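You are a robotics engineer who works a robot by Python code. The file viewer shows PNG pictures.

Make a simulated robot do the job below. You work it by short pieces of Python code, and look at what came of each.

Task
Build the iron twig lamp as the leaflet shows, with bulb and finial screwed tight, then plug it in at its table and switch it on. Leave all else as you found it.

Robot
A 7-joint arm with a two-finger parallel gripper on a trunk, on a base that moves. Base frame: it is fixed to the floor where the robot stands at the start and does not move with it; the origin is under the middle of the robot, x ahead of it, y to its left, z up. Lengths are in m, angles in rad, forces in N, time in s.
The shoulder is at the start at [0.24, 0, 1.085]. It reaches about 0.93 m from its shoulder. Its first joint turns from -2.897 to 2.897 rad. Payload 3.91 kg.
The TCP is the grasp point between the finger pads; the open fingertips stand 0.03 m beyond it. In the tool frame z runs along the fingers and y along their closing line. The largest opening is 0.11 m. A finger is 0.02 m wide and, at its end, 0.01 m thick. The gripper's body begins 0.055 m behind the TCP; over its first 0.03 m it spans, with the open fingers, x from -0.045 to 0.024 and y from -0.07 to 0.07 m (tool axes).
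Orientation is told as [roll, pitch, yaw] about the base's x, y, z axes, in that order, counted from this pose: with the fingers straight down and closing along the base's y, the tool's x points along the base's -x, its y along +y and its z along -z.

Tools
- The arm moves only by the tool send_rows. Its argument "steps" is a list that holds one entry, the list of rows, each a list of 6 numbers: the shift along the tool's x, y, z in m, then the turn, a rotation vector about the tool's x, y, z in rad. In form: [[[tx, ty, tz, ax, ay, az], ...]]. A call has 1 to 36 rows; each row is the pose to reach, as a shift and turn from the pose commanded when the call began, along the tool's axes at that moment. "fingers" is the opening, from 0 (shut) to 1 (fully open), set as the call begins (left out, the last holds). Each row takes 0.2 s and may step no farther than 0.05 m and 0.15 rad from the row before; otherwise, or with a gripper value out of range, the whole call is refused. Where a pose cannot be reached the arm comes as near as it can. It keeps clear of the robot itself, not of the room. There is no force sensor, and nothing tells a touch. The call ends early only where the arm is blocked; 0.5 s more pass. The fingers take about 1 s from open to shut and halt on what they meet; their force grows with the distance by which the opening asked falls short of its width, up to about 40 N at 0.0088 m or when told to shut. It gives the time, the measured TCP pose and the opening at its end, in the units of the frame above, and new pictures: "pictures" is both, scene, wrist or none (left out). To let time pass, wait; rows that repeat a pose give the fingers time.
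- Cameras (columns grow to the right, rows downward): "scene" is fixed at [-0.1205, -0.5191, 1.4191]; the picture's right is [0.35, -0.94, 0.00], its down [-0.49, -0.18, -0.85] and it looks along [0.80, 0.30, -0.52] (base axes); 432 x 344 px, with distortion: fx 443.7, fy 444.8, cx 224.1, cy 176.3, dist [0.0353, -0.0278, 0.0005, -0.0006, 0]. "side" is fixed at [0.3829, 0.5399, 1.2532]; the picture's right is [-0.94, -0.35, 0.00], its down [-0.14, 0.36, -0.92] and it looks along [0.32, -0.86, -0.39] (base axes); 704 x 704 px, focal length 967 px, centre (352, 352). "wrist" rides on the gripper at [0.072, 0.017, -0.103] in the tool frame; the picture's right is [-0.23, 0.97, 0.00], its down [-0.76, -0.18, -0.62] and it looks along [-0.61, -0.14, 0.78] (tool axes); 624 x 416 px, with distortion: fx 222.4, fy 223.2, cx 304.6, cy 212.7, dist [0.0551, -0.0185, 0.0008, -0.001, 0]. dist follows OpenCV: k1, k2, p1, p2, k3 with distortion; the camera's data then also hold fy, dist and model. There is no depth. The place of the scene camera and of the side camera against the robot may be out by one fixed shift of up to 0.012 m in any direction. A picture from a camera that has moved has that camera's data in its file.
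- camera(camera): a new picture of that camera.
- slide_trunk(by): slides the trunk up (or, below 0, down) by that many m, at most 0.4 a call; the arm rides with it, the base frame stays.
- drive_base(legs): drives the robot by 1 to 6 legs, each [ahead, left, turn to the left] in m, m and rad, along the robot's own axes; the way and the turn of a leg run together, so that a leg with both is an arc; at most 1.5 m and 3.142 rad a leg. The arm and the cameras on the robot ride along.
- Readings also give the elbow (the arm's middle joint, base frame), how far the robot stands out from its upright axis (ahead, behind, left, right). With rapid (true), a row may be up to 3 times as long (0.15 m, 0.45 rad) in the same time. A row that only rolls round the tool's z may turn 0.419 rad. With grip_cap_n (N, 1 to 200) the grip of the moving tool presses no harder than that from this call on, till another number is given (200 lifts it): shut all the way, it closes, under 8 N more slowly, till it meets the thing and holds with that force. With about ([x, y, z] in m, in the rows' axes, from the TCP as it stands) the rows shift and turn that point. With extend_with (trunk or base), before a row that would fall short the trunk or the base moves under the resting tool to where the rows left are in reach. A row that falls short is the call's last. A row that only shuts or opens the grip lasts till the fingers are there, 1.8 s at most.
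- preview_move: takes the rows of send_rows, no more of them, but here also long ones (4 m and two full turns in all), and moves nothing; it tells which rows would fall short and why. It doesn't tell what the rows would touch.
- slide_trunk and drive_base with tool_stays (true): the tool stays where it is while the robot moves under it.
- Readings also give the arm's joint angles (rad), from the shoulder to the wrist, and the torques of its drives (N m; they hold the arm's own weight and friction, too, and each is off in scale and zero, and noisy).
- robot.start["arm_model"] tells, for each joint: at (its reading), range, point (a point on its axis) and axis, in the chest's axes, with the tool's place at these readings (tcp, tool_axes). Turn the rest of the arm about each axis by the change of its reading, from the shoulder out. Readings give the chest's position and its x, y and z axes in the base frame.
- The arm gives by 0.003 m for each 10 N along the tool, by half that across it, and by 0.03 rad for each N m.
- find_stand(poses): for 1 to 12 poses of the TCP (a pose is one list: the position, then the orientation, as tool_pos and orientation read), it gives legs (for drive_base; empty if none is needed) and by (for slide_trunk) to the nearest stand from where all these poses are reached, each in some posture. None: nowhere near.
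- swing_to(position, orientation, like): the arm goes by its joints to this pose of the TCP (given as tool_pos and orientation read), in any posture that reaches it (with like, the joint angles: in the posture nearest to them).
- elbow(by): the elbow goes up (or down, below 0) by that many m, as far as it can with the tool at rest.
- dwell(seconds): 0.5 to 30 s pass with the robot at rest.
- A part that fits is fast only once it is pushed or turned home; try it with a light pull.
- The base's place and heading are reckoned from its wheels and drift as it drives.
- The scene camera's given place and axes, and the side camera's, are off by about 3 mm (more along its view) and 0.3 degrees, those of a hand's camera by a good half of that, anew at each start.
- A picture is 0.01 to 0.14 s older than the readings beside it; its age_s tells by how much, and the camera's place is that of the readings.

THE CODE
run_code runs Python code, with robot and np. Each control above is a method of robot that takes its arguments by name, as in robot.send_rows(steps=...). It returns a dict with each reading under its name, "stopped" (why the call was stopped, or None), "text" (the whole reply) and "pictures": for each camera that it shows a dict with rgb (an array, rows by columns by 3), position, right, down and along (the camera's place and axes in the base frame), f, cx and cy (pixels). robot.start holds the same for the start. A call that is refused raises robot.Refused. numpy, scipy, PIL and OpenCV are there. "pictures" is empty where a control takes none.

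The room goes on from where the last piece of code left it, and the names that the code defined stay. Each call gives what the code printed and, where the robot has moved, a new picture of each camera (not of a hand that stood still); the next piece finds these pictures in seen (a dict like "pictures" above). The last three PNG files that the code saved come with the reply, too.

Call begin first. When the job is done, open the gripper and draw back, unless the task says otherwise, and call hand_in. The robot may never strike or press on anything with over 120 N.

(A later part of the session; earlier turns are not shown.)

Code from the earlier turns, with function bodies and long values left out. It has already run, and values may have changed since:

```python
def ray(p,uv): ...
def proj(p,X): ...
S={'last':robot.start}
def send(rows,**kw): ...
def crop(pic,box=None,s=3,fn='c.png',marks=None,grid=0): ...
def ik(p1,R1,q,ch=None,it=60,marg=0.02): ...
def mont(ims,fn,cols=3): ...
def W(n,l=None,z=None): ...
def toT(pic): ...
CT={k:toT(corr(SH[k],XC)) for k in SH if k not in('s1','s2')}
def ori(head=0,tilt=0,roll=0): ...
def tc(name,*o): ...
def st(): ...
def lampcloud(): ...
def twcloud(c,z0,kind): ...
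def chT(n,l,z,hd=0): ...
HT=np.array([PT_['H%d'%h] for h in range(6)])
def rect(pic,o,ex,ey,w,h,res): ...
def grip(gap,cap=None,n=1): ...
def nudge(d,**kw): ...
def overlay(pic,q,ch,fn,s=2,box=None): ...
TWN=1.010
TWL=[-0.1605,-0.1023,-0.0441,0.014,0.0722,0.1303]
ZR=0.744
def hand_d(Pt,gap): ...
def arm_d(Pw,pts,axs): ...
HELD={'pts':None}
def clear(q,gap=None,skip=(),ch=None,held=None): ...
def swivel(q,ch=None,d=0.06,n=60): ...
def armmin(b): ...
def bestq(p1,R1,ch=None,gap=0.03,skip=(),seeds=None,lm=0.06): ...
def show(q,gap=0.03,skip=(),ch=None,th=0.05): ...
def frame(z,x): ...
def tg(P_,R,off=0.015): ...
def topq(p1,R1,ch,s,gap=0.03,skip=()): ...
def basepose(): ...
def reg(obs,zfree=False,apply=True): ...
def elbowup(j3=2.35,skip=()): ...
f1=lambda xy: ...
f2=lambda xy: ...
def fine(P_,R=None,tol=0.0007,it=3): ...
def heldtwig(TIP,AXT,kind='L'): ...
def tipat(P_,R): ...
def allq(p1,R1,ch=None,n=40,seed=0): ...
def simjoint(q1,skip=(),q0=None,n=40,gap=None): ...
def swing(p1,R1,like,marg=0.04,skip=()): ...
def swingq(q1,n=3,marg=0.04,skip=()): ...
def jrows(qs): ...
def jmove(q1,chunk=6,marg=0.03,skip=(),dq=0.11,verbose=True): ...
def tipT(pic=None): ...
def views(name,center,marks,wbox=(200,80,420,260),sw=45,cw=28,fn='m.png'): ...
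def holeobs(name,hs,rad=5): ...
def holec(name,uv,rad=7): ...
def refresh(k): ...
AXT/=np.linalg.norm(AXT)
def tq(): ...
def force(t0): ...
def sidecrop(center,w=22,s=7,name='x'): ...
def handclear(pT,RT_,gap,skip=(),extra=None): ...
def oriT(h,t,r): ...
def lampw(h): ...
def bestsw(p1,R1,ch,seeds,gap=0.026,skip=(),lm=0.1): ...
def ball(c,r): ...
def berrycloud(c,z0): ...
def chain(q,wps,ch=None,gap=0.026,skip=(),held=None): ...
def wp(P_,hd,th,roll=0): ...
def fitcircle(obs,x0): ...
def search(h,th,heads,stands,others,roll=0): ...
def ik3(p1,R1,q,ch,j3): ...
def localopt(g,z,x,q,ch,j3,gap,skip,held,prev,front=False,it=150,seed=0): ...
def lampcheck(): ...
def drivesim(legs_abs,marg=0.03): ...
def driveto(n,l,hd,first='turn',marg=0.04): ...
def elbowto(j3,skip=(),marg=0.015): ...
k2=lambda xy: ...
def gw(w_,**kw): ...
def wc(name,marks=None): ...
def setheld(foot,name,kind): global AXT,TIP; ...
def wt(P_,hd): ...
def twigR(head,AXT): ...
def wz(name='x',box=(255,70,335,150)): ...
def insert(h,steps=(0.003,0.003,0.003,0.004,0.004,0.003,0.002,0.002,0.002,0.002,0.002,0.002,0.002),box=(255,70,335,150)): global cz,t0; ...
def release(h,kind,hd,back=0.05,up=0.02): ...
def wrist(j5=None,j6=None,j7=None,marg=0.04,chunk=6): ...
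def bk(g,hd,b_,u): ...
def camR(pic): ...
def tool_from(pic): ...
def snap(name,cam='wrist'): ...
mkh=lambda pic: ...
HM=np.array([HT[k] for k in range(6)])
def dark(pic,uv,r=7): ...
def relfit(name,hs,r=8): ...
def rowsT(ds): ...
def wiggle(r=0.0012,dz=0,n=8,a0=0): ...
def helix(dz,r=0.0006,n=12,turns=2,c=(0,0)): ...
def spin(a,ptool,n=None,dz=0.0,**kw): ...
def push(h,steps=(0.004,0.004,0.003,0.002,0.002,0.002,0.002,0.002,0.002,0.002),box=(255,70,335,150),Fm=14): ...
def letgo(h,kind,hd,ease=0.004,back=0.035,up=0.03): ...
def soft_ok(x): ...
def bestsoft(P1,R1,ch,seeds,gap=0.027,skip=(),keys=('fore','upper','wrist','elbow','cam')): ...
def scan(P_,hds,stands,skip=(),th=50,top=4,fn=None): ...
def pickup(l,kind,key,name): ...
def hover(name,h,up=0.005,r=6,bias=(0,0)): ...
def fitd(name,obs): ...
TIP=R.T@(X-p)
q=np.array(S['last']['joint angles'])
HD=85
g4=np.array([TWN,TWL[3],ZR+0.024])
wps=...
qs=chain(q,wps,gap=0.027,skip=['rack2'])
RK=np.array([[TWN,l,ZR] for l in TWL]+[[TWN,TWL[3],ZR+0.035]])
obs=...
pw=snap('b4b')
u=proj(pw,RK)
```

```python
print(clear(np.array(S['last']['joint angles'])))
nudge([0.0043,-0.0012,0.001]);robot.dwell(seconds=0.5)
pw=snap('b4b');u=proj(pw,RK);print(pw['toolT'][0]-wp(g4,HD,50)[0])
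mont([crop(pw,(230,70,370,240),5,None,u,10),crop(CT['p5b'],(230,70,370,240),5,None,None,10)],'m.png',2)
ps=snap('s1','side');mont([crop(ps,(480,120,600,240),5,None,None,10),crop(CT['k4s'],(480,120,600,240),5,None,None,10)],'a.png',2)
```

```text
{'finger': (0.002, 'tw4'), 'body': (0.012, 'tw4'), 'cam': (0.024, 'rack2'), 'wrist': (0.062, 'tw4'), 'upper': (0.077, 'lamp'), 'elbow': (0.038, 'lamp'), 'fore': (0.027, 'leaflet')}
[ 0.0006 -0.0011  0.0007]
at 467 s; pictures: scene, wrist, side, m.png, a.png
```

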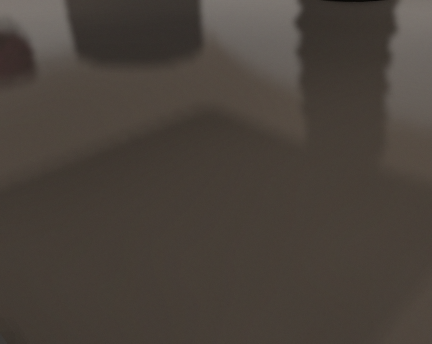

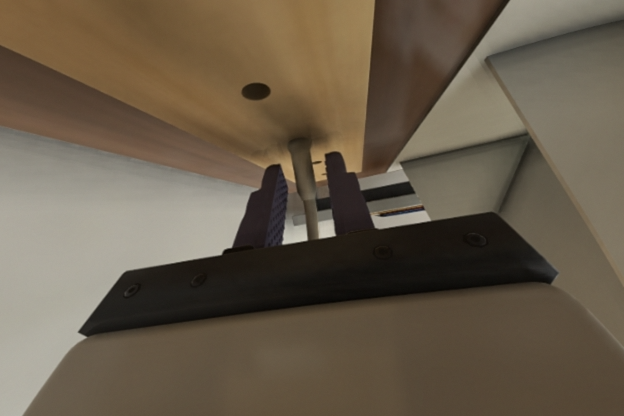

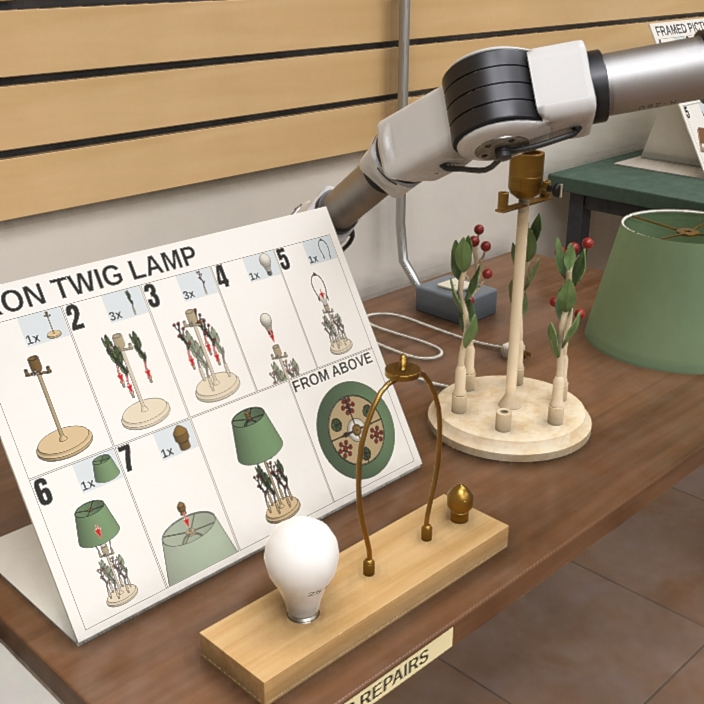

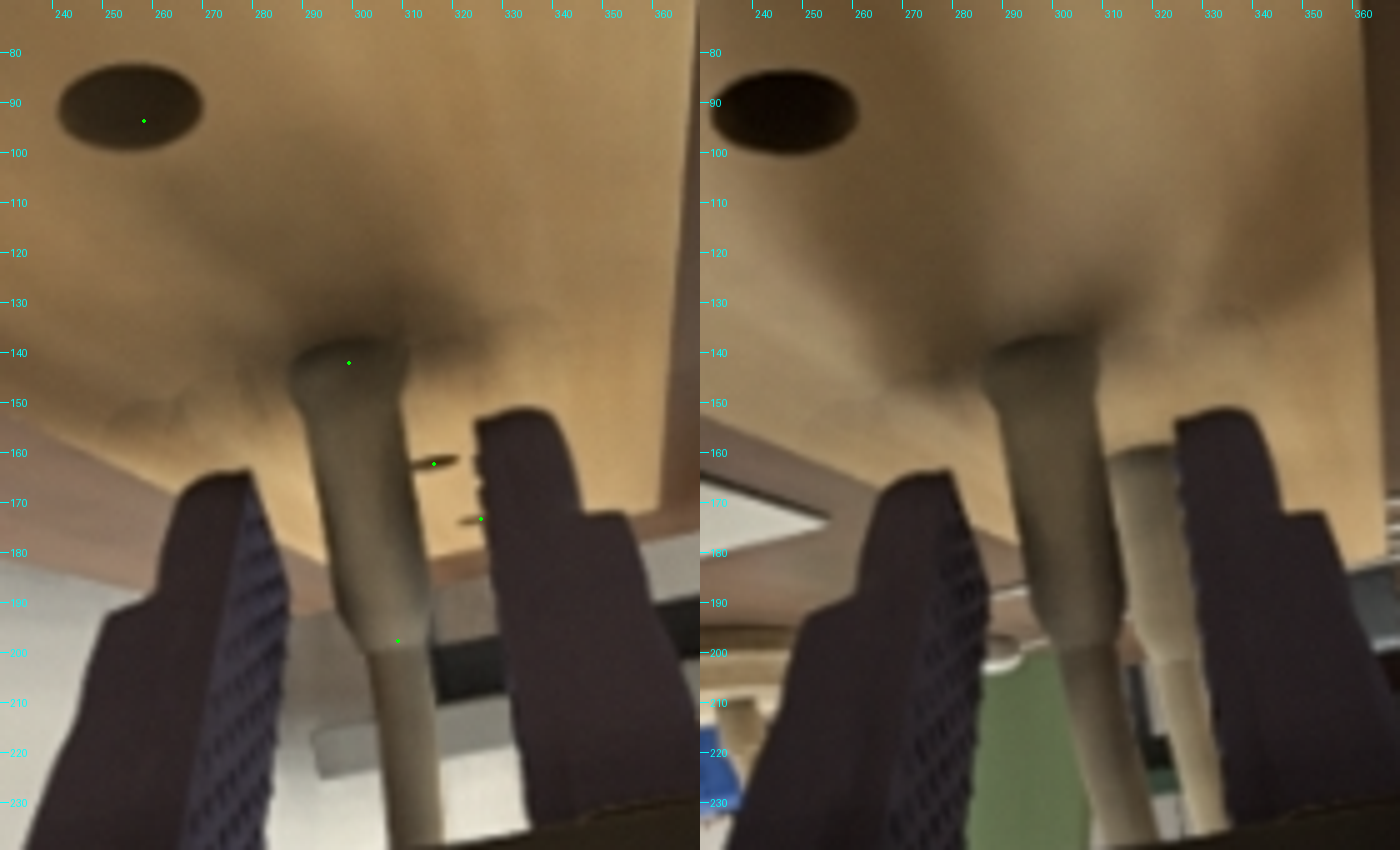

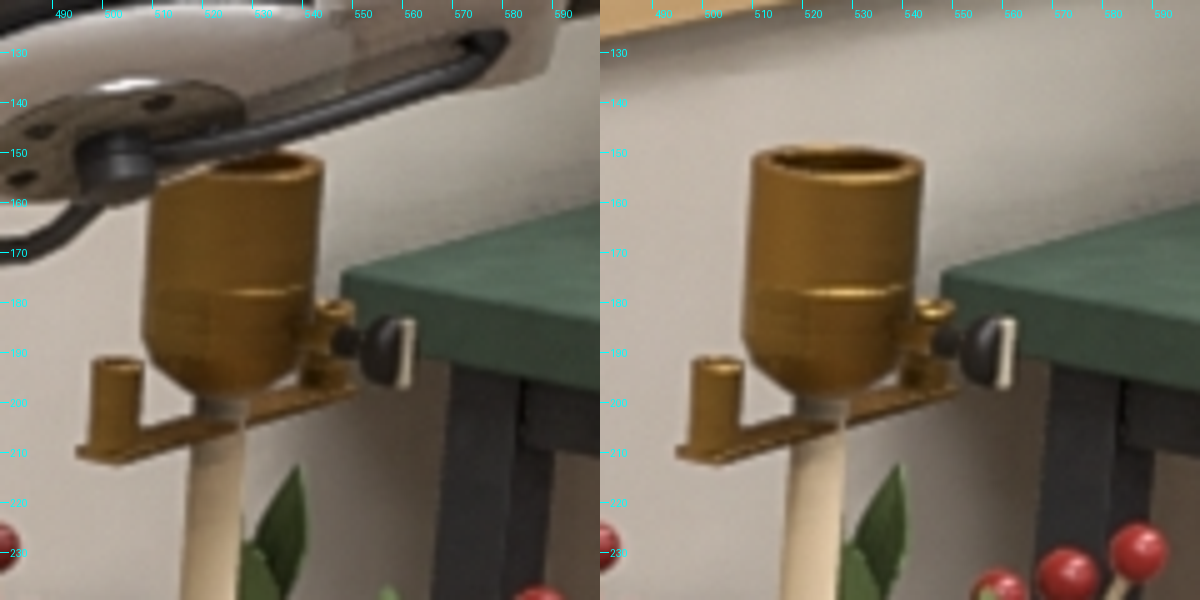

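```python
nudge([-0.0006,0,0]);pickup(TWL[3],'B','tw4','b4c');robot.dwell(seconds=0.5)
pw=snap('b4d');u=proj(pw,RK);print(np.round(u,1));crop(pw,(220,0,360,170),5.5,'a.png',np.r_[u,mkh(pw)],10)
```

```text
0.0114
0.0111
TIP [0.0323 0.     0.0458] [-0.7672  0.     -0.6414]
0.005 [ 0.8 -0.2  0.3] 0.0111 (0.03, 'leaflet')
0.008 [ 0.1  0.4 -0.9] 0.0111 (0.031, 'leaflet')
0.015 [-0.7 -0.2  0.1] 0.0111 (0.034, 'leaflet')
[[369.9 304.8]
 [243.4 103.6]
 [240.5  22.7]
 [288.9 100.3]
 [309.  132.4]
 [320.1 149.9]
 [299.1 155.7]]
at 473 s; pictures: scene, wrist, side, m.png, a.png
```

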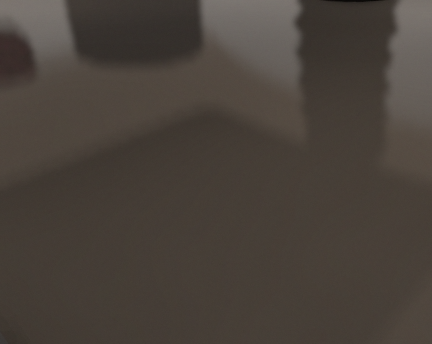

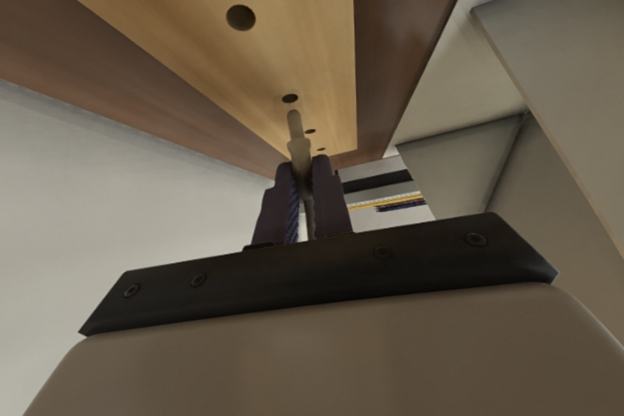

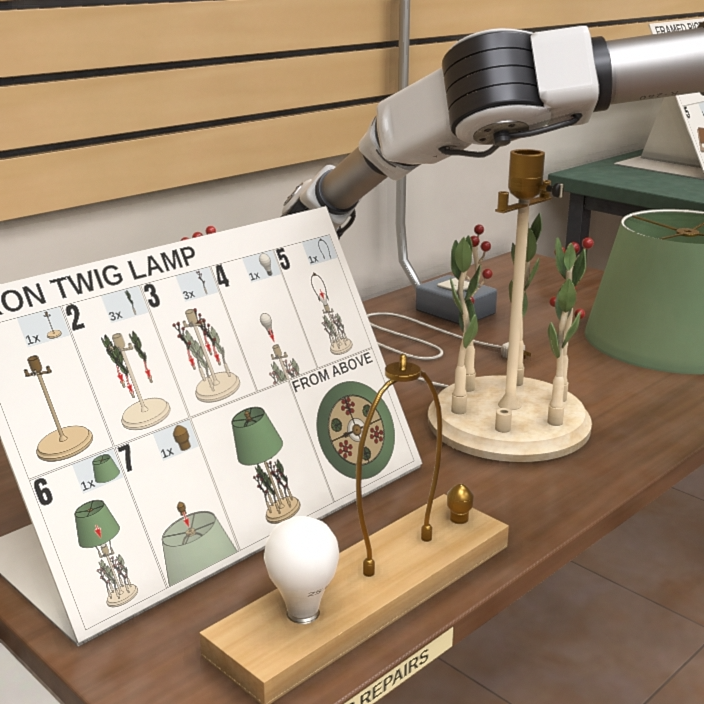

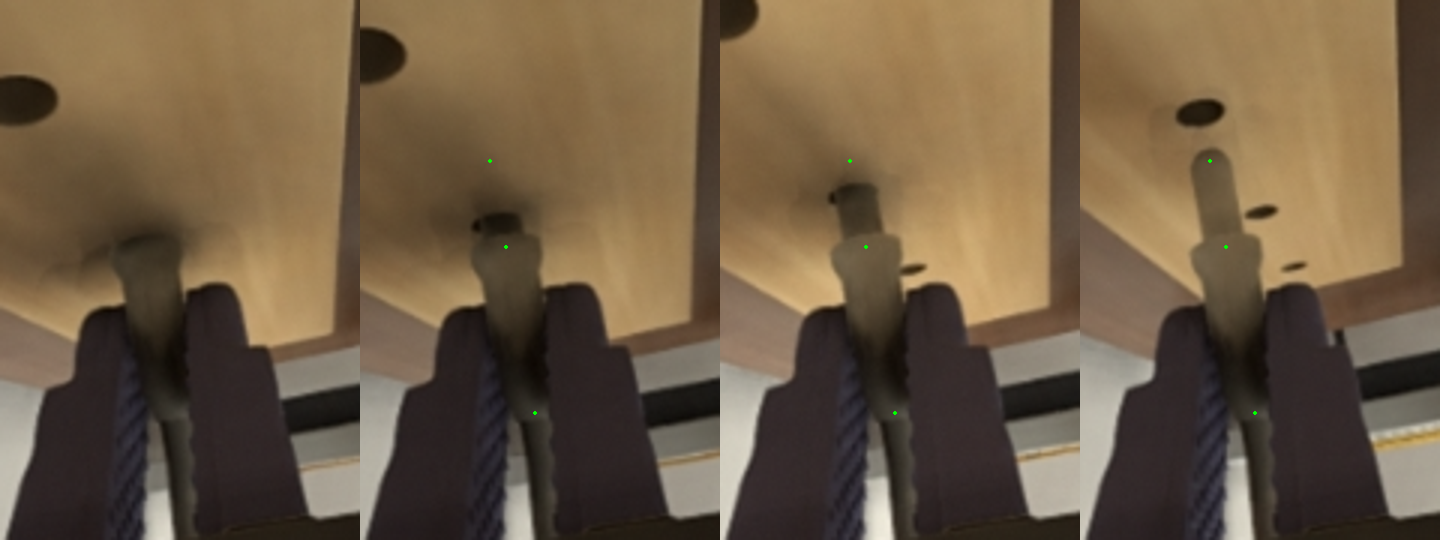

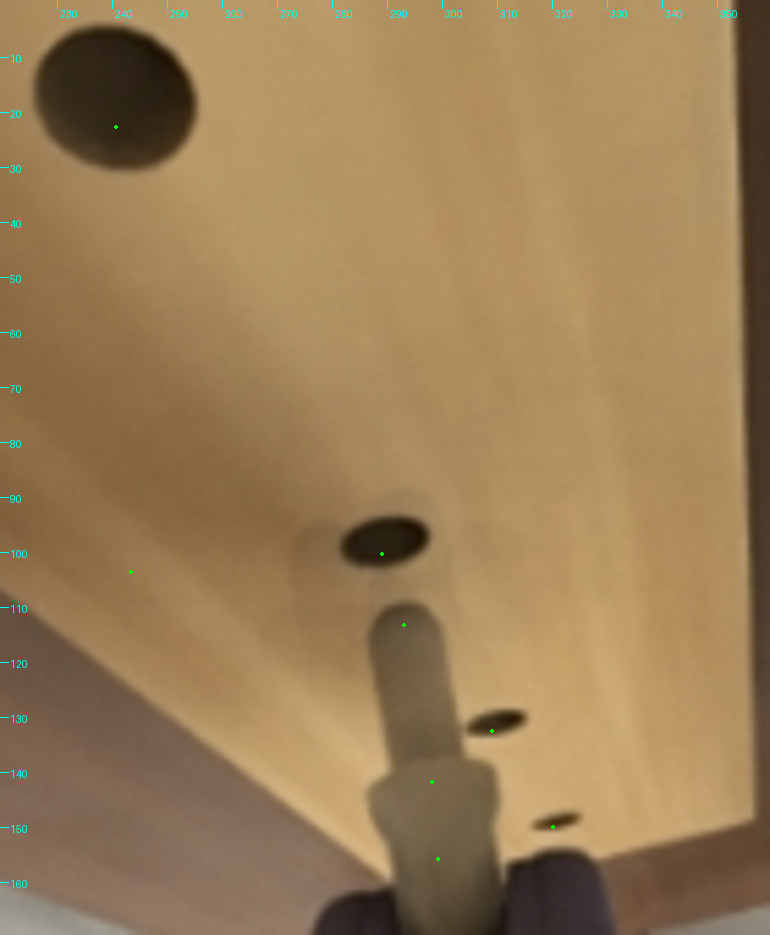

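```python
d=fitd('b4d',[([TWN,TWL[2],ZR],(240.6,17.2)),([TWN,TWL[3],ZR],(289.6,98.0)),([TWN,TWL[4],ZR],(309.8,130.8)),([TWN,TWL[5],ZR],(320.7,148.8))])
pic=CT['b4d'];o,v=ray(pic,(293.1,112.6));o=np.ravel(o);v=np.ravel(v);X=o+v*((TWL[3]+d[1]-o[1])/v[1]);print(X-d-[TWN,TWL[3],ZR])
p,R=pic['toolT'];print(R.T@(X-p),TIP);TIP=R.T@(X-p);HELD['pts']=heldtwig(TIP,AXT,'B')
for w_ in [wt([1.008,-0.02,0.80],HD),wt([0.99,-0.17,0.89],70),wt([0.95,-0.25,1.08],30)]: gw(w_,skip=['rack2'],marg=0.02)
HP=HELD['pts'];HELD['pts']=None
for s in((0.0,-0.15,0),(0.0,-0.05,0),(0.0,0.1,0),(-0.04,0.0,0),(0.0,0.2,-0.3)):
  for hd in(-47,-55):
    P1,R1=wt(HT[2]+[0,0,-0.018],hd);ch=chT(s[0],s[1],1.16,s[2]);q0,ok=ik(W(P1),R1,[-1.46,0.88,1.99,2.17,-0.74,-0.8,-0.05],ch,100)
    print(s,hd,ok)
    if ok:
        for x in swivel(q0,ch,0.45,4):
            c_=clear(x,0.027,(),ch);print('    ',np.round(x,2),{k:v for k,v in c_.items() if v[0]<0.06 and k not in('finger',)})
HELD['pts']=HP
```

```text
0.34] {'body': (0.022, 'L3'), 'cam': (0.031, 'finial'), 'wrist': (0.055, 'harp'), 'fore': (0.052, 'harp')}
     [-1.42  0.16  1.89  2.1  -0.39 -1.19  0.25] {'body': (0.022, 'L3'), 'cam': (0.031, 'finial'), 'wrist': (0.055, 'harp'), 'fore': (0.051, 'harp')}
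     [-1.23  0.32  1.8   2.1  -0.42 -1.13  0.09] {'body': (0.022, 'L3'), 'cam': (0.031, 'finial'), 'wrist': (0.055, 'harp'), 'fore': (0.046, 'harp')}
     [-1.08  0.59  1.82  2.1  -0.44 -1.01 -0.2 ] {'body': (0.022, 'L3'), 'cam': (0.031, 'finial'), 'wrist': (0.055, 'harp'), 'fore': (0.036, 'harp')}
     [-0.96  0.85  1.89  2.1  -0.42 -0.9  -0.51] {'body': (0.022, 'L3'), 'cam': (0.031, 'finial'), 'wrist': (0.055, 'harp'), 'fore': (0.026, 'harp')}
     [-0.84  1.1   1.98  2.1  -0.35 -0.8  -0.83] {'body': (0.022, 'L3'), 'cam': (0.031, 'finial'), 'wrist': (0.055, 'harp'), 'fore': (0.017, 'harp')}
     [-0.73  1.32  2.08  2.1  -0.25 -0.72 -1.17] {'body': (0.022, 'L3'), 'cam': (0.031, 'finial'), 'wrist': (0.055, 'harp'), 'fore': (0.015, 'harp')}
     [-0.61  1.51  2.19  2.1  -0.12 -0.68 -1.51] {'body': (0.022, 'L3'), 'cam': (0.031, 'finial'), 'wrist': (0.055, 'harp'), 'fore': (0.028, 'harp')}
(0.0, 0.1, 0) -55 True
     [-1.62  0.03  1.96  2.06 -0.5  -1.31  0.55] {'body': (0.03, 'L3'), 'cam': (0.023, 'finial'), 'wrist': (0.036, 'harp'), 'fore': (0.032, 'harp')}
     [-1.36  0.08  1.73  2.06 -0.52 -1.28  0.5 ] {'body': (0.03, 'L3'), 'cam': (0.023, 'finial'), 'wrist': (0.036, 'harp'), 'fore': (0.031, 'harp')}
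     [-1.28  0.14  1.69  2.06 -0.54 -1.25  0.45] {'body': (0.03, 'L3'), 'cam': (0.023, 'finial'), 'wrist': (0.036, 'harp'), 'fore': (0.03, 'harp')}
     [-1.14  0.42  1.72  2.06 -0.61 -1.1   0.19] {'body': (0.03, 'L3'), 'cam': (0.023, 'finial'), 'wrist': (0.036, 'harp'), 'fore': (0.021, 'harp')}
     [-1.04  0.7   1.81  2.06 -0.63 -0.93 -0.08] {'body': (0.03, 'L3'), 'cam': (0.023, 'finial'), 'wrist': (0.036, 'harp'), 'fore': (0.013, 'harp')}
     [-0.94  0.96  1.9   2.06 -0.6  -0.77 -0.38] {'body': (0.03, 'L3'), 'cam': (0.023, 'finial'), 'wrist': (0.036, 'harp'), 'fore': (0.008, 'harp')}
     [-0.83  1.19  2.    2.06 -0.5  -0.64 -0.7 ] {'body': (0.03, 'L3'), 'cam': (0.023, 'finial'), 'wrist': (0.036, 'harp'), 'fore': (0.003, 'harp')}
     [-0.74  1.37  2.09  2.06 -0.35 -0.56 -1.03] {'body': (0.03, 'L3'), 'cam': (0.023, 'finial'), 'wrist': (0.036, 'harp'), 'fore': (0.007, 'harp')}
     [-0.64  1.52  2.19  2.06 -0.16 -0.51 -1.38] {'body': (0.03, 'L3'), 'cam': (0.023, 'finial'), 'wrist': (0.036, 'harp'), 'fore': (0.018, 'harp')}
(-0.04, 0.0, 0) -47 True
     [-1.59 -0.34  1.47  2.05 -0.39 -1.52  0.96] {'body': (0.022, 'L3'), 'cam': (0.031, 'finial'), 'wrist': (0.055, 'harp'), 'fore': (0.054, 'harp')}
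     [-1.5  -0.05  1.55  2.05 -0.53 -1.39  0.7 ] {'body': (0.022, 'L3'), 'cam': (0.031, 'finial'), 'wrist': (0.055, 'harp'), 'fore': (0.054, 'harp')}
     [-1.41  0.24  1.64  2.05 -0.64 -1.23  0.45] {'body': (0.022, 'L3'), 'cam': (0.031, 'finial'), 'wrist': (0.055, 'harp'), 'fore': (0.054, 'harp')}
     [-1.32  0.53  1.74  2.05 -0.71 -1.04  0.2 ] {'body': (0.022, 'L3'), 'cam': (0.031, 'finial'), 'wrist': (0.055, 'harp'), 'fore': (0.049, 'harp')}
     [-1.22  0.8   1.83  2.05 -0.73 -0.86 -0.06] {'body': (0.022, 'L3'), 'cam': (0.031, 'finial'), 'wrist': (0.055, 'harp'), 'fore': (0.042, 'harp')}
     [-1.13  1.05  1.93  2.05 -0.69 -0.68 -0.35] {'body': (0.022, 'L3'), 'cam': (0.031, 'finial'), 'wrist': (0.055, 'harp'), 'fore': (0.038, 'harp')}
     [-1.03  1.26  2.03  2.05 -0.56 -0.55 -0.66] {'body': (0.022, 'L3'), 'cam': (0.031, 'finial'), 'wrist': (0.055, 'harp'), 'fore': (0.037, 'harp')}
     [-0.94  1.42  2.12  2.05 -0.38 -0.47 -1.  ] {'body': (0.022, 'L3'), 'cam': (0.031, 'finial'), 'wrist': (0.055, 'harp'), 'fore': (0.038, 'harp')}
     [-0.85  1.55  2.2   2.05 -0.16 -0.42 -1.35] {'body': (0.022, 'L3'), 'cam': (0.031, 'finial'), 'wrist': (0.055, 'harp'), 'fore': (0.04, 'harp')}
(-0.04, 0.0, 0) -55 True
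     [-0.98  0.09  1.07  2.   -0.7  -1.4   0.73] {'body': (0.03, 'L3'), 'cam': (0.023, 'finial'), 'wrist': (0.036, 'harp'), 'fore': (0.035, 'harp')}
     [-1.21  0.18  1.36  2.   -0.75 -1.34  0.66] {'body': (0.03, 'L3'), 'cam': (0.023, 'finial'), 'wrist': (0.036, 'harp'), 'fore': (0.034, 'harp')}
     [-1.29  0.36  1.56  2.   -0.83 -1.21  0.52] {'body': (0.03, 'L3'), 'cam': (0.023, 'finial'), 'wrist': (0.036, 'harp'), 'fore': (0.031, 'harp')}
     [-1.26  0.64  1.71  2.   -0.91 -0.99  0.32] {'body': (0.03, 'L3'), 'cam': (0.023, 'finial'), 'wrist': (0.036, 'harp'), 'fore': (0.025, 'harp')}
     [-1.18  0.92  1.83  2.   -0.96 -0.76  0.1 ] {'body': (0.03, 'L3'), 'cam': (0.023, 'finial'), 'wrist': (0.036, 'harp'), 'fore': (0.02, 'harp')}
     [-1.08  1.17  1.95  2.   -0.93 -0.55 -0.15] {'body': (0.03, 'L3'), 'cam': (0.023, 'finial'), 'wrist': (0.036, 'harp'), 'fore': (0.018, 'harp')}
     [-0.99  1.35  2.06  2.   -0.79 -0.39 -0.44] {'body': (0.03, 'L3'), 'cam': (0.023, 'finial'), 'wrist': (0.036, 'harp'), 'fore': (0.02, 'harp')}
     [-0.92  1.48  2.14  2.   -0.58 -0.3  -0.77] {'body': (0.03, 'L3'), 'cam': (0.023, 'finial'), 'wrist': (0.036, 'harp'), 'fore': (0.022, 'harp')}
     [-0.86  1.56  2.2   2.   -0.32 -0.26 -1.11] {'body': (0.03, 'L3'), 'cam': (0.023, 'finial'), 'wrist': (0.036, 'harp'), 'fore': (0.025, 'harp')}
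(0.0, 0.2, -0.3) -47 True
     [-0.79  0.02  0.94  2.04 -0.31 -1.22  0.33] {'body': (0.022, 'L3'), 'cam': (0.031, 'finial'), 'wrist': (0.055, 'harp'), 'fore': (0.052, 'harp')}
     [-1.09  0.05  1.26  2.04 -0.32 -1.21  0.31] {'body': (0.022, 'L3'), 'cam': (0.031, 'finial'), 'wrist': (0.055, 'harp'), 'fore': (0.052, 'harp')}
     [-1.27  0.12  1.48  2.04 -0.33 -1.19  0.24] {'body': (0.022, 'L3'), 'cam': (0.031, 'finial'), 'wrist': (0.055, 'harp'), 'fore': (0.05, 'harp')}
     [-1.28  0.34  1.63  2.04 -0.38 -1.11  0.01] {'body': (0.022, 'L3'), 'cam': (0.031, 'finial'), 'wrist': (0.055, 'harp'), 'fore': (0.043, 'harp')}
     [-1.21  0.62  1.74  2.04 -0.41 -1.   -0.29] {'body': (0.022, 'L3'), 'cam': (0.031, 'finial'), 'wrist': (0.055, 'harp'), 'fore': (0.034, 'harp')}
     [-1.12  0.89  1.85  2.04 -0.4  -0.9  -0.6 ] {'body': (0.022, 'L3'), 'cam': (0.031, 'finial'), 'wrist': (0.055, 'harp'), 'fore': (0.02, 'harp')}
     [-1.02  1.13  1.96  2.04 -0.34 -0.8  -0.93] {'body': (0.022, 'L3'), 'cam': (0.031, 'finial'), 'wrist': (0.055, 'harp'), 'fore': (0.012, 'harp')}
     [-0.91  1.35  2.07  2.04 -0.25 -0.73 -1.26] {'body': (0.022, 'L3'), 'cam': (0.031, 'finial'), 'wrist': (0.055, 'harp'), 'fore': (0.014, 'harp')}
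     [-0.79  1.55  2.2   2.04 -0.13 -0.69 -1.6 ] {'body': (0.022, 'L3'), 'cam': (0.031, 'finial'), 'wrist': (0.055, 'harp'), 'fore': (0.032, 'harp')}
(0.0, 0.2, -0.3) -55 True
     [-0.73  0.06  0.85  2.   -0.46 -1.27  0.48] {'body': (0.03, 'L3'), 'cam': (0.023, 'finial'), 'wrist': (0.036, 'harp'), 'fore': (0.031, 'harp')}
     [-1.02  0.1   1.17  2.   -0.48 -1.25  0.44] {'body': (0.03, 'L3'), 'cam': (0.023, 'finial'), 'wrist': (0.036, 'harp'), 'fore': (0.029, 'harp')}
     [-1.21  0.21  1.42  2.   -0.52 -1.2   0.34] {'body': (0.03, 'L3'), 'cam': (0.023, 'finial'), 'wrist': (0.036, 'harp'), 'fore': (0.026, 'harp')}
     [-1.25  0.45  1.61  2.   -0.57 -1.07  0.11] {'body': (0.03, 'L3'), 'cam': (0.023, 'finial'), 'wrist': (0.036, 'harp'), 'fore': (0.018, 'harp')}
     [-1.2   0.72  1.75  2.   -0.6  -0.92 -0.16] {'body': (0.03, 'L3'), 'cam': (0.023, 'finial'), 'wrist': (0.036, 'harp'), 'fore': (0.01, 'harp')}
     [-1.11  0.98  1.86  2.   -0.57 -0.77 -0.46] {'body': (0.03, 'L3'), 'cam': (0.023, 'finial'), 'wrist': (0.036, 'harp'), 'fore': (0.004, 'harp')}
     [-1.02  1.21  1.98  2.   -0.48 -0.65 -0.78] {'body': (0.03, 'L3'), 'cam': (0.023, 'finial'), 'wrist': (0.036, 'harp'), 'fore': (-0.001, 'harp')}
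     [-0.93  1.39  2.08  2.   -0.34 -0.56 -1.12] {'body': (0.03, 'L3'), 'cam': (0.023, 'finial'), 'wrist': (0.036, 'harp'), 'fore': (0.007, 'harp')}
     [-0.83  1.55  2.19  2.   -0.15 -0.52 -1.47] {'body': (0.03, 'L3'), 'cam': (0.023, 'finial'), 'wrist': (0.036, 'harp'), 'fore': (0.019, 'harp')}
at 478 s; pictures: scene, wrist, side
```

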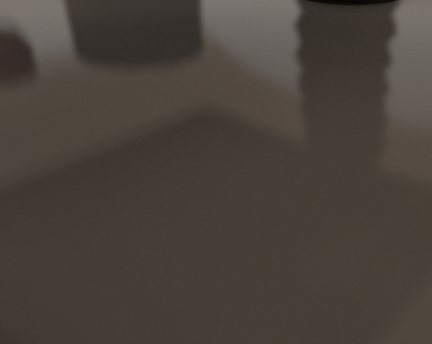

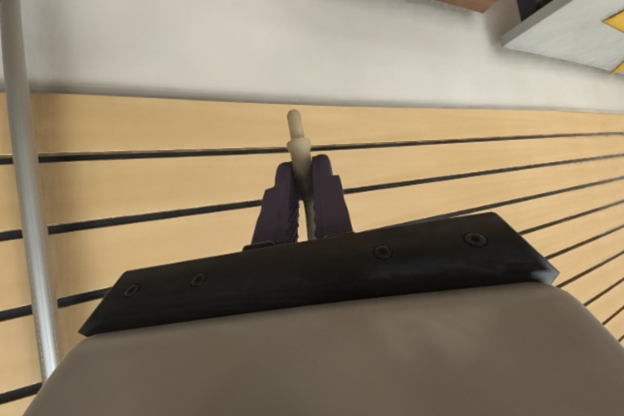

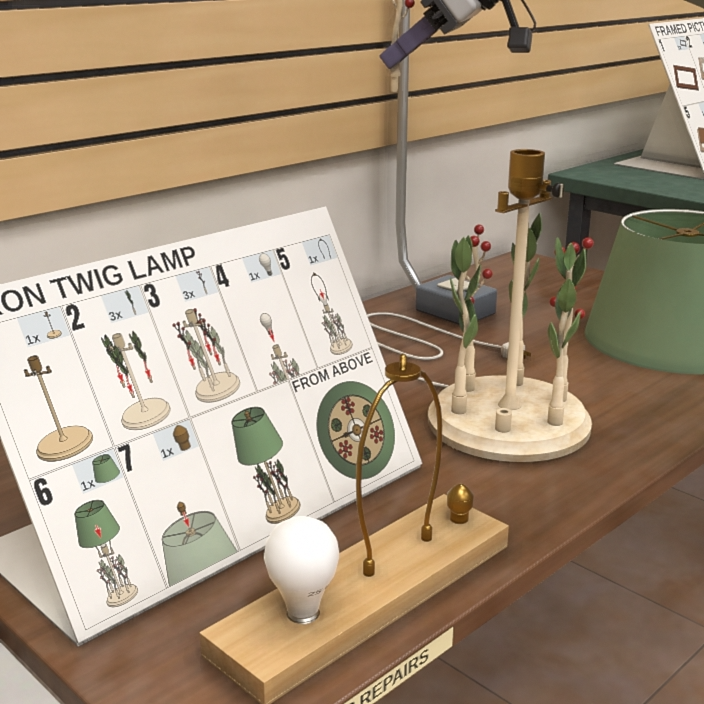

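```python
print(TIP)
gw(wt([0.97,-0.25,1.12],0),marg=0.03)
driveto(-0.01,-0.03,0.0)
q=np.array(S['last']['joint angles']);hd=-46;H2=HT[2]
wps=[wt([0.70,-0.09,1.06],-25),wt([0.66,-0.11,0.95],-35),wt(bk(H2,hd,0.05,0.07),hd),wt(bk(H2,hd,0.035,0.022),hd),wt(H2+[0,0,0.005],hd),wt(H2+[0,0,-0.018],hd)]
qs=chain(q,wps,gap=0.011,held=HELD['pts'])
```

```text
[0.0329 0.0003 0.0445]
[ 0.959 -0.251  1.173] [-1.429, 1.74, 1.264, 2.157, -1.236, -1.112, -0.888] {}
drive clearance {}
drive None [-0.012 -0.023  0.01 ]
ok   [ 0.688 -0.085  1.114] [-1.2   1.69  1.35  2.4  -1.14 -1.03 -0.94] elb [0.39 0.31 1.22] {}
ok   [ 0.649 -0.103  1.004] [-1.26  1.51  1.66  2.5  -0.85 -0.89 -0.85] elb [0.37 0.32 1.14] {}
ok   [ 0.641 -0.111  0.892] [-1.28  1.41  1.98  2.37 -0.69 -0.63 -0.62] elb [0.36 0.31 1.09] {}
ok   [ 0.651 -0.122  0.844] [-1.24  1.3   2.05  2.27 -0.59 -0.61 -0.6 ] elb [0.37 0.3  1.05] {}
ok   [ 0.675 -0.147  0.827] [-1.14  1.23  2.03  2.18 -0.57 -0.62 -0.61] elb [0.39 0.28 1.03] {'finger': (0.021, 'L3'), 'body': (0.02, 'L3'), 'held': (0.016, 'lamp')}
ok   [ 0.675 -0.147  0.804] [-1.15  1.19  2.06  2.14 -0.53 -0.6  -0.6 ] elb [0.39 0.27 1.02] {'finger': (0.028, 'L3'), 'body': (0.02, 'L3'), 'cam': (0.032, 'finial'), 'held': (0.018, 'L3')}
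at 483 s; pictures: scene, wrist, side
```

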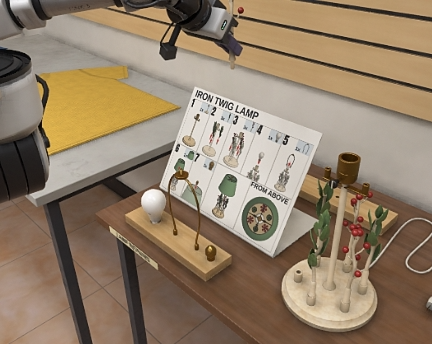

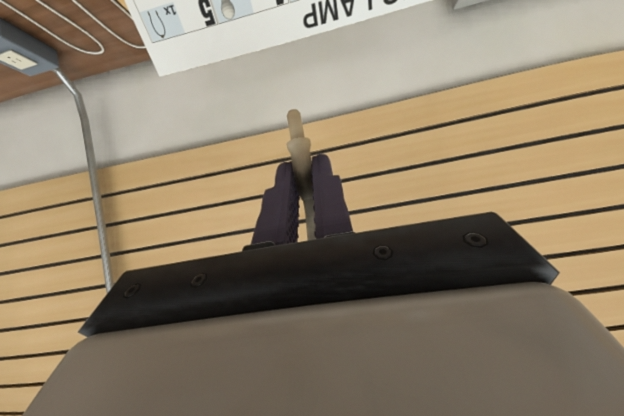

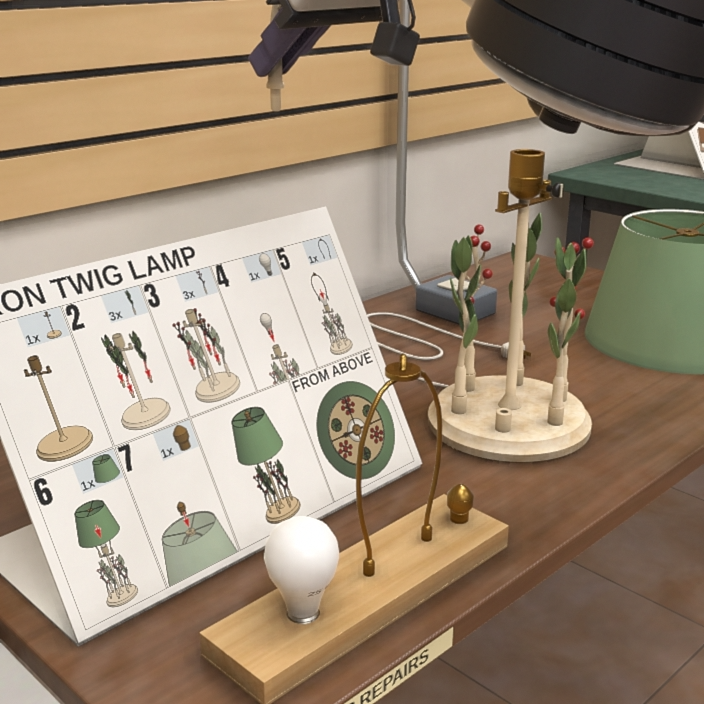

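```python
gw(wps[0],marg=0.035);gw(wt([0.675,-0.10,0.95],-32),marg=0.03);gw(wps[2],marg=0.03);robot.dwell(seconds=0.5)
pw=snap('l1');u=proj(pw,HM);print(np.round(u,1))
crop(pw,(210,20,390,140),7,'m.png',u,10)
```

```text
[ 0.687 -0.084  1.115] [-1.204, 1.682, 1.347, 2.4, -1.141, -1.037, -0.939] {}
[ 0.665 -0.094  1.003] [-1.253, 1.522, 1.639, 2.471, -0.857, -0.911, -0.873] {}
[ 0.639 -0.112  0.893] [-1.278, 1.421, 1.957, 2.388, -0.721, -0.637, -0.618] {}
[[331.2 109.4]
 [345.   76.2]
 [292.3  58.7]
 [234.2  88.7]
 [245.4 120.1]
 [288.8 126.1]]
at 488 s; pictures: scene, wrist, side, m.png
```

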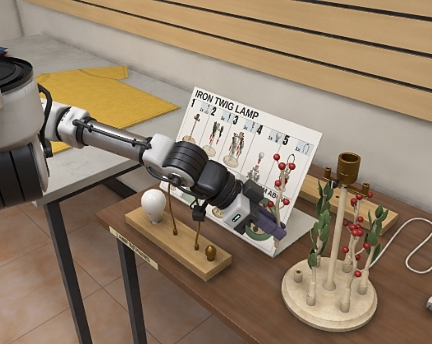

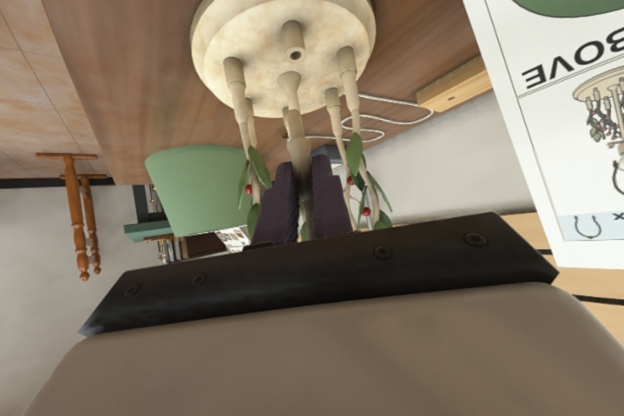

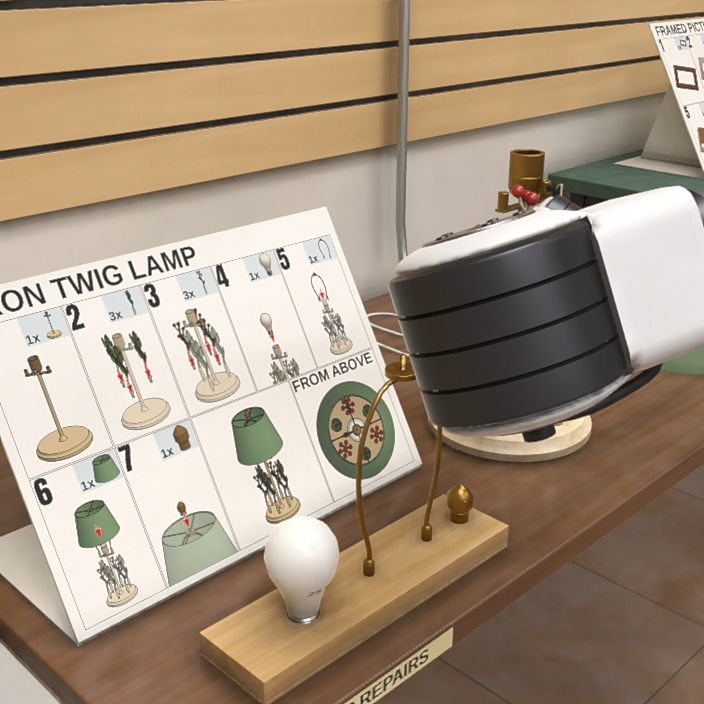

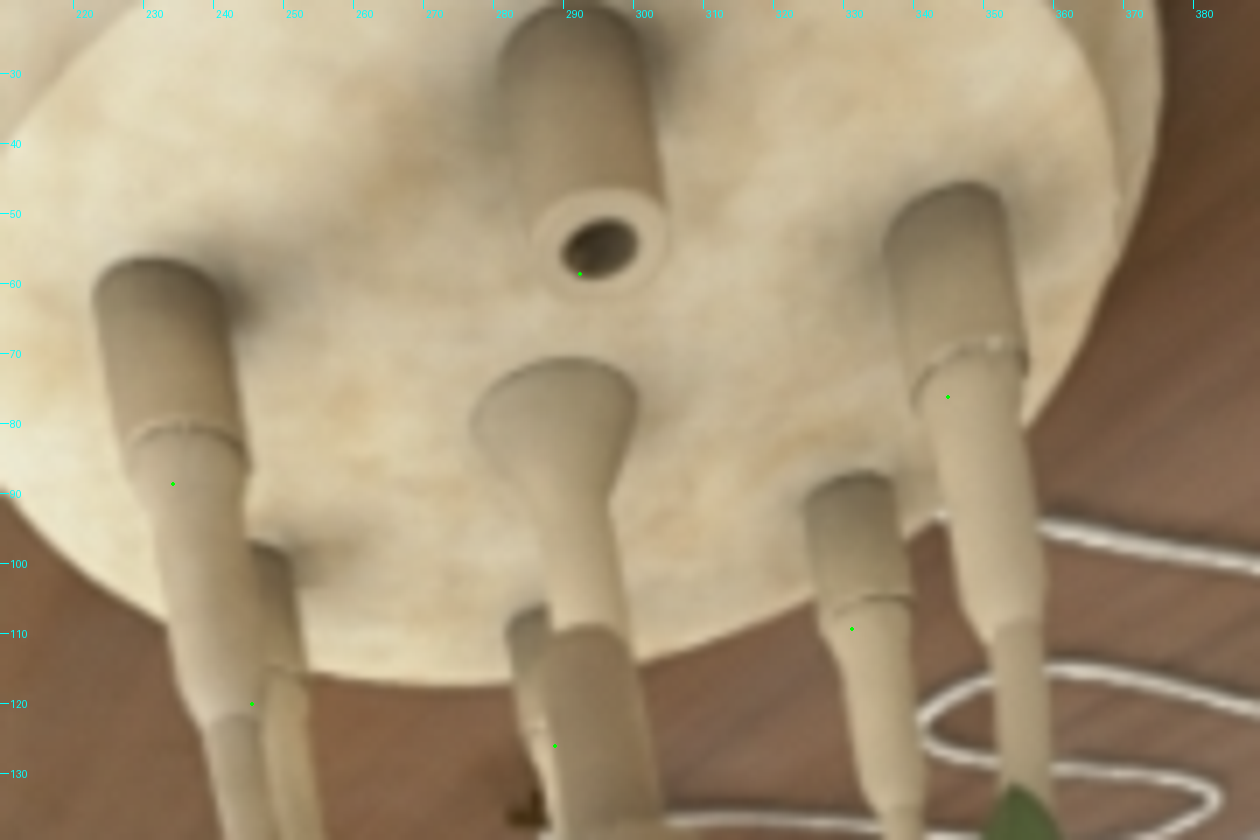

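```python
reg([('l1',HT[2],(295.3,55.0)),('l1',HT[3],(236.4,85.6)),('l1',HT[1],(348.0,74.0)),('l1',HT[0],(333.2,107.2))])
wps=[wt(bk(H2,hd,0.03,0.02),hd)]
gw(wps[0],marg=0.02);robot.dwell(seconds=0.5);snap('l2');hover('l2',2,0.006)
views('l3',HT[2],np.array([HT[2]]),wbox=(270,85,320,135),sw=16,cw=14);print(clear(np.array(S['last']['joint angles'])))
crop(CT['l3'],(205,60,405,170),7,'a.png',proj(CT['l3'],HM),10)
```

```text
reg mm/mrad [-0.2 -4.3  0.   3.8] res [ 0.1  0.1 -0.5  0.3  0.2 -0.4  0.1  0.6]
[ 0.655 -0.124  0.843] [-1.237, 1.314, 2.032, 2.272, -0.632, -0.607, -0.586] {'finger': (0.034, 'L3'), 'held': (0.032, 'L3')}
hole [294.2 105.7] [-0.5 -1.4  0. ]
[ 0.0205 -0.0239 -0.0142]
(np.float64(488.0), np.float64(394.0), np.float64(520.0), np.float64(426.0)) 19.6875
(np.float64(284.0), np.float64(257.0), np.float64(312.0), np.float64(285.0)) 22.5
{'finger': (0.018, 'L3'), 'body': (0.018, 'L3'), 'cam': (0.053, 'finial'), 'wrist': (0.07, 'harp'), 'upper': (0.227, 'table2'), 'elbow': (0.2, 'table2'), 'fore': (0.053, 'harp'), 'held': (0.013, 'lamp')}
at 491 s; pictures: scene, wrist, side, m.png, a.png
```

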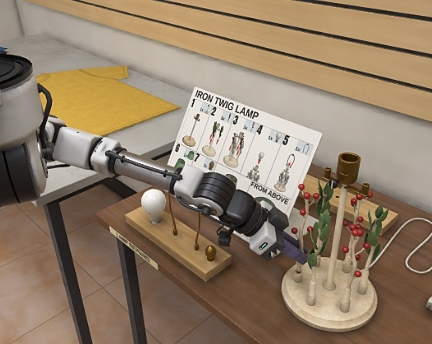

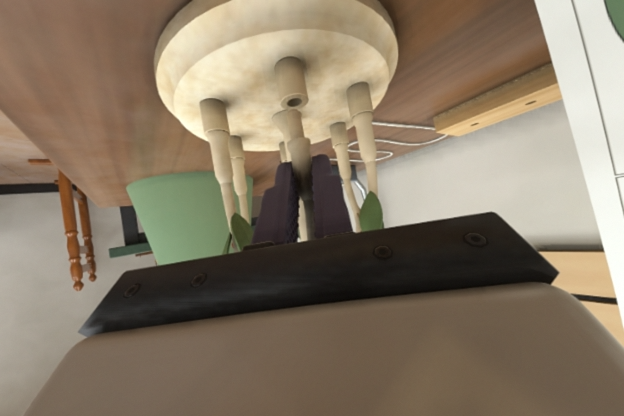

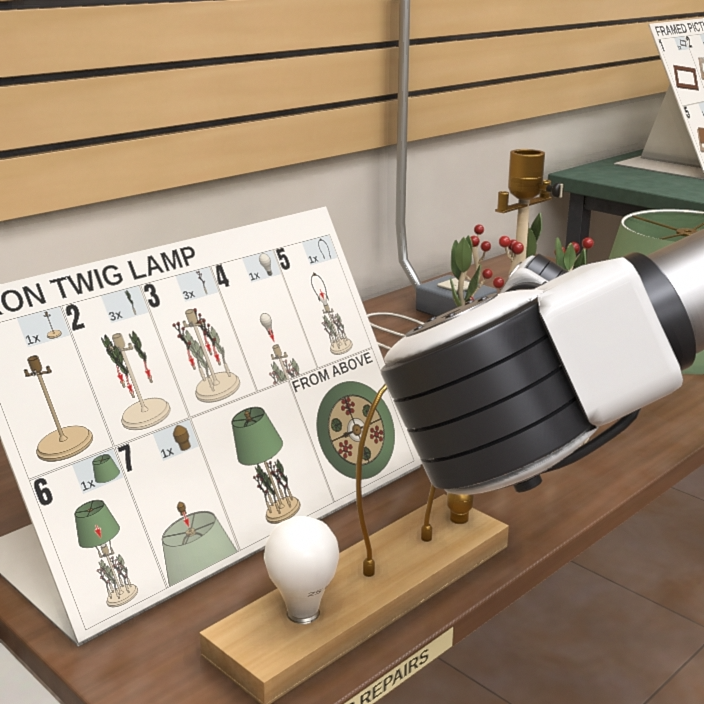

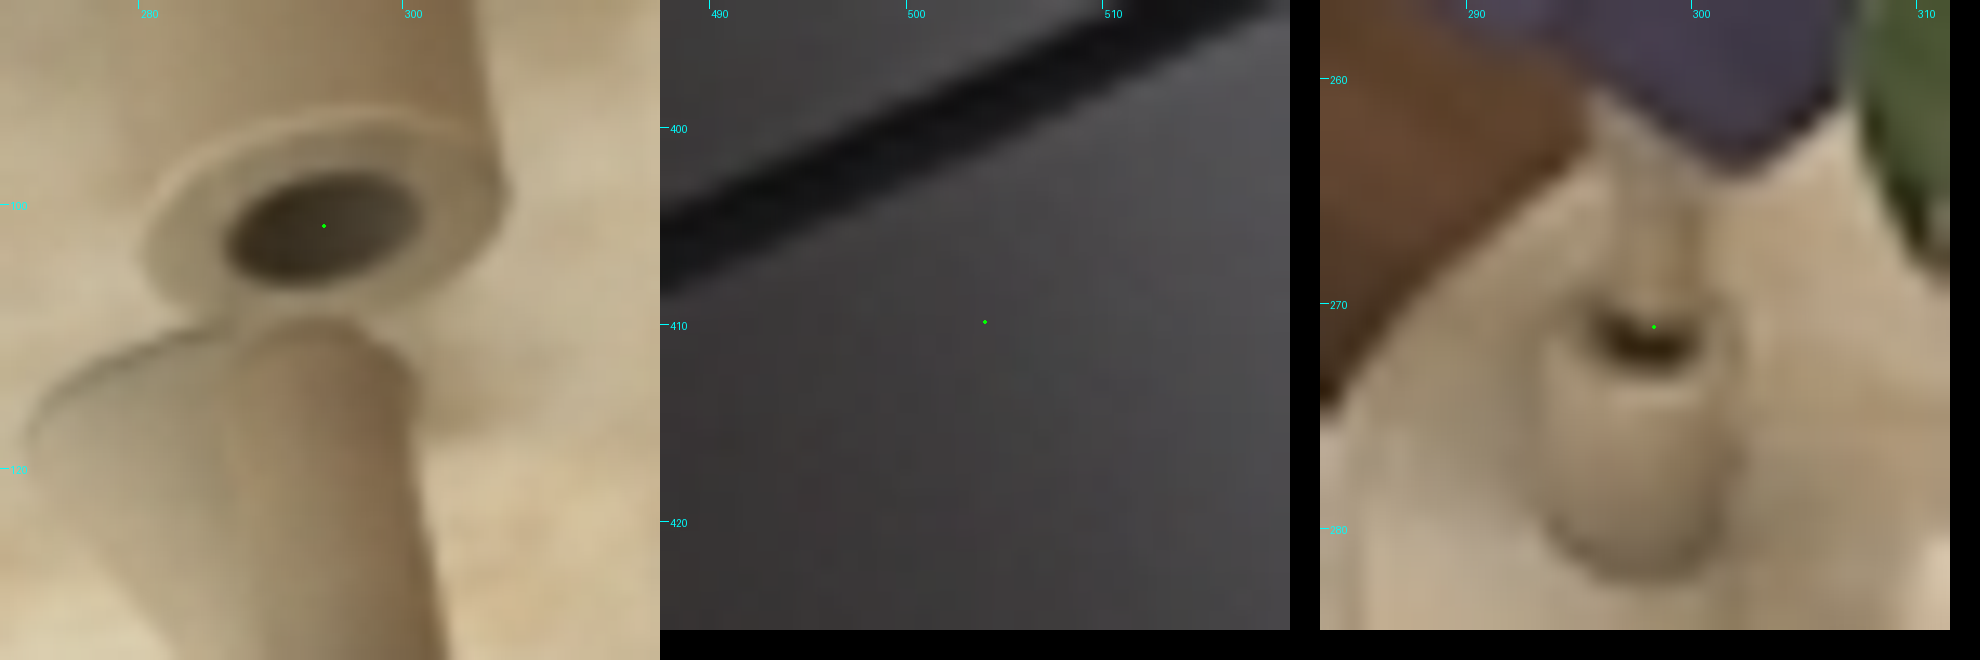

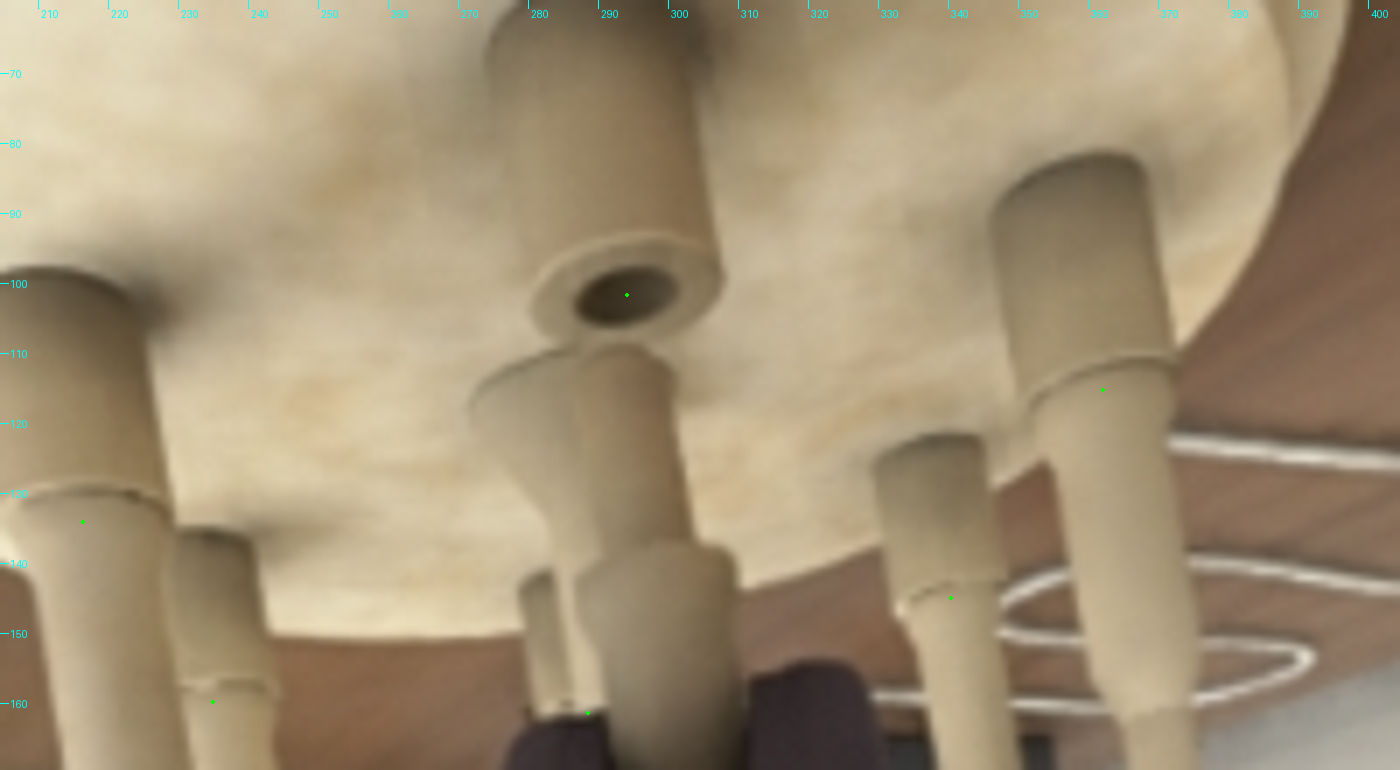

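```python
d=fitd('l3',[(HT[2],(294.0,101.8)),(HT[3],(216.6,134.3)),(HT[1],(362.1,115.2)),(HT[0],(340.4,144.9))]);e=HT[2]+d-tipT(CT['l3'])[0];print(e*1000)
e[2]=0;e=np.clip(e,-0.003,0.003)
send(rowsT([e+[0,0,-0.001],e+[0,0,-0.003],e+[0,0,-0.003]]));t0=tq();im0=wz()
nudge([0,0,-0.006],step=0.0015);print(tipT()[0]-HT[2],force(t0)[0]);mont([im0,wz()],'a.png',2)
views('l4',HT[2],np.array([HT[2]]),wbox=(270,85,320,135),sw=16,cw=14)
```

```text
d mm [ 0.19 -0.22 -0.04] res [ 0.1 -0.  -0.1 -0.1 -0.1  0.1 -0.   0.1]
[ 0.8313  1.8201 -5.8872]
[ 0.0011 -0.     -0.0037] [ 2.3 -3.5 -0.5]
(np.float64(488.0), np.float64(394.0), np.float64(520.0), np.float64(426.0)) 19.6875
(np.float64(284.0), np.float64(257.0), np.float64(312.0), np.float64(285.0)) 22.5
at 493 s; pictures: scene, wrist, side, a.png, m.png
```

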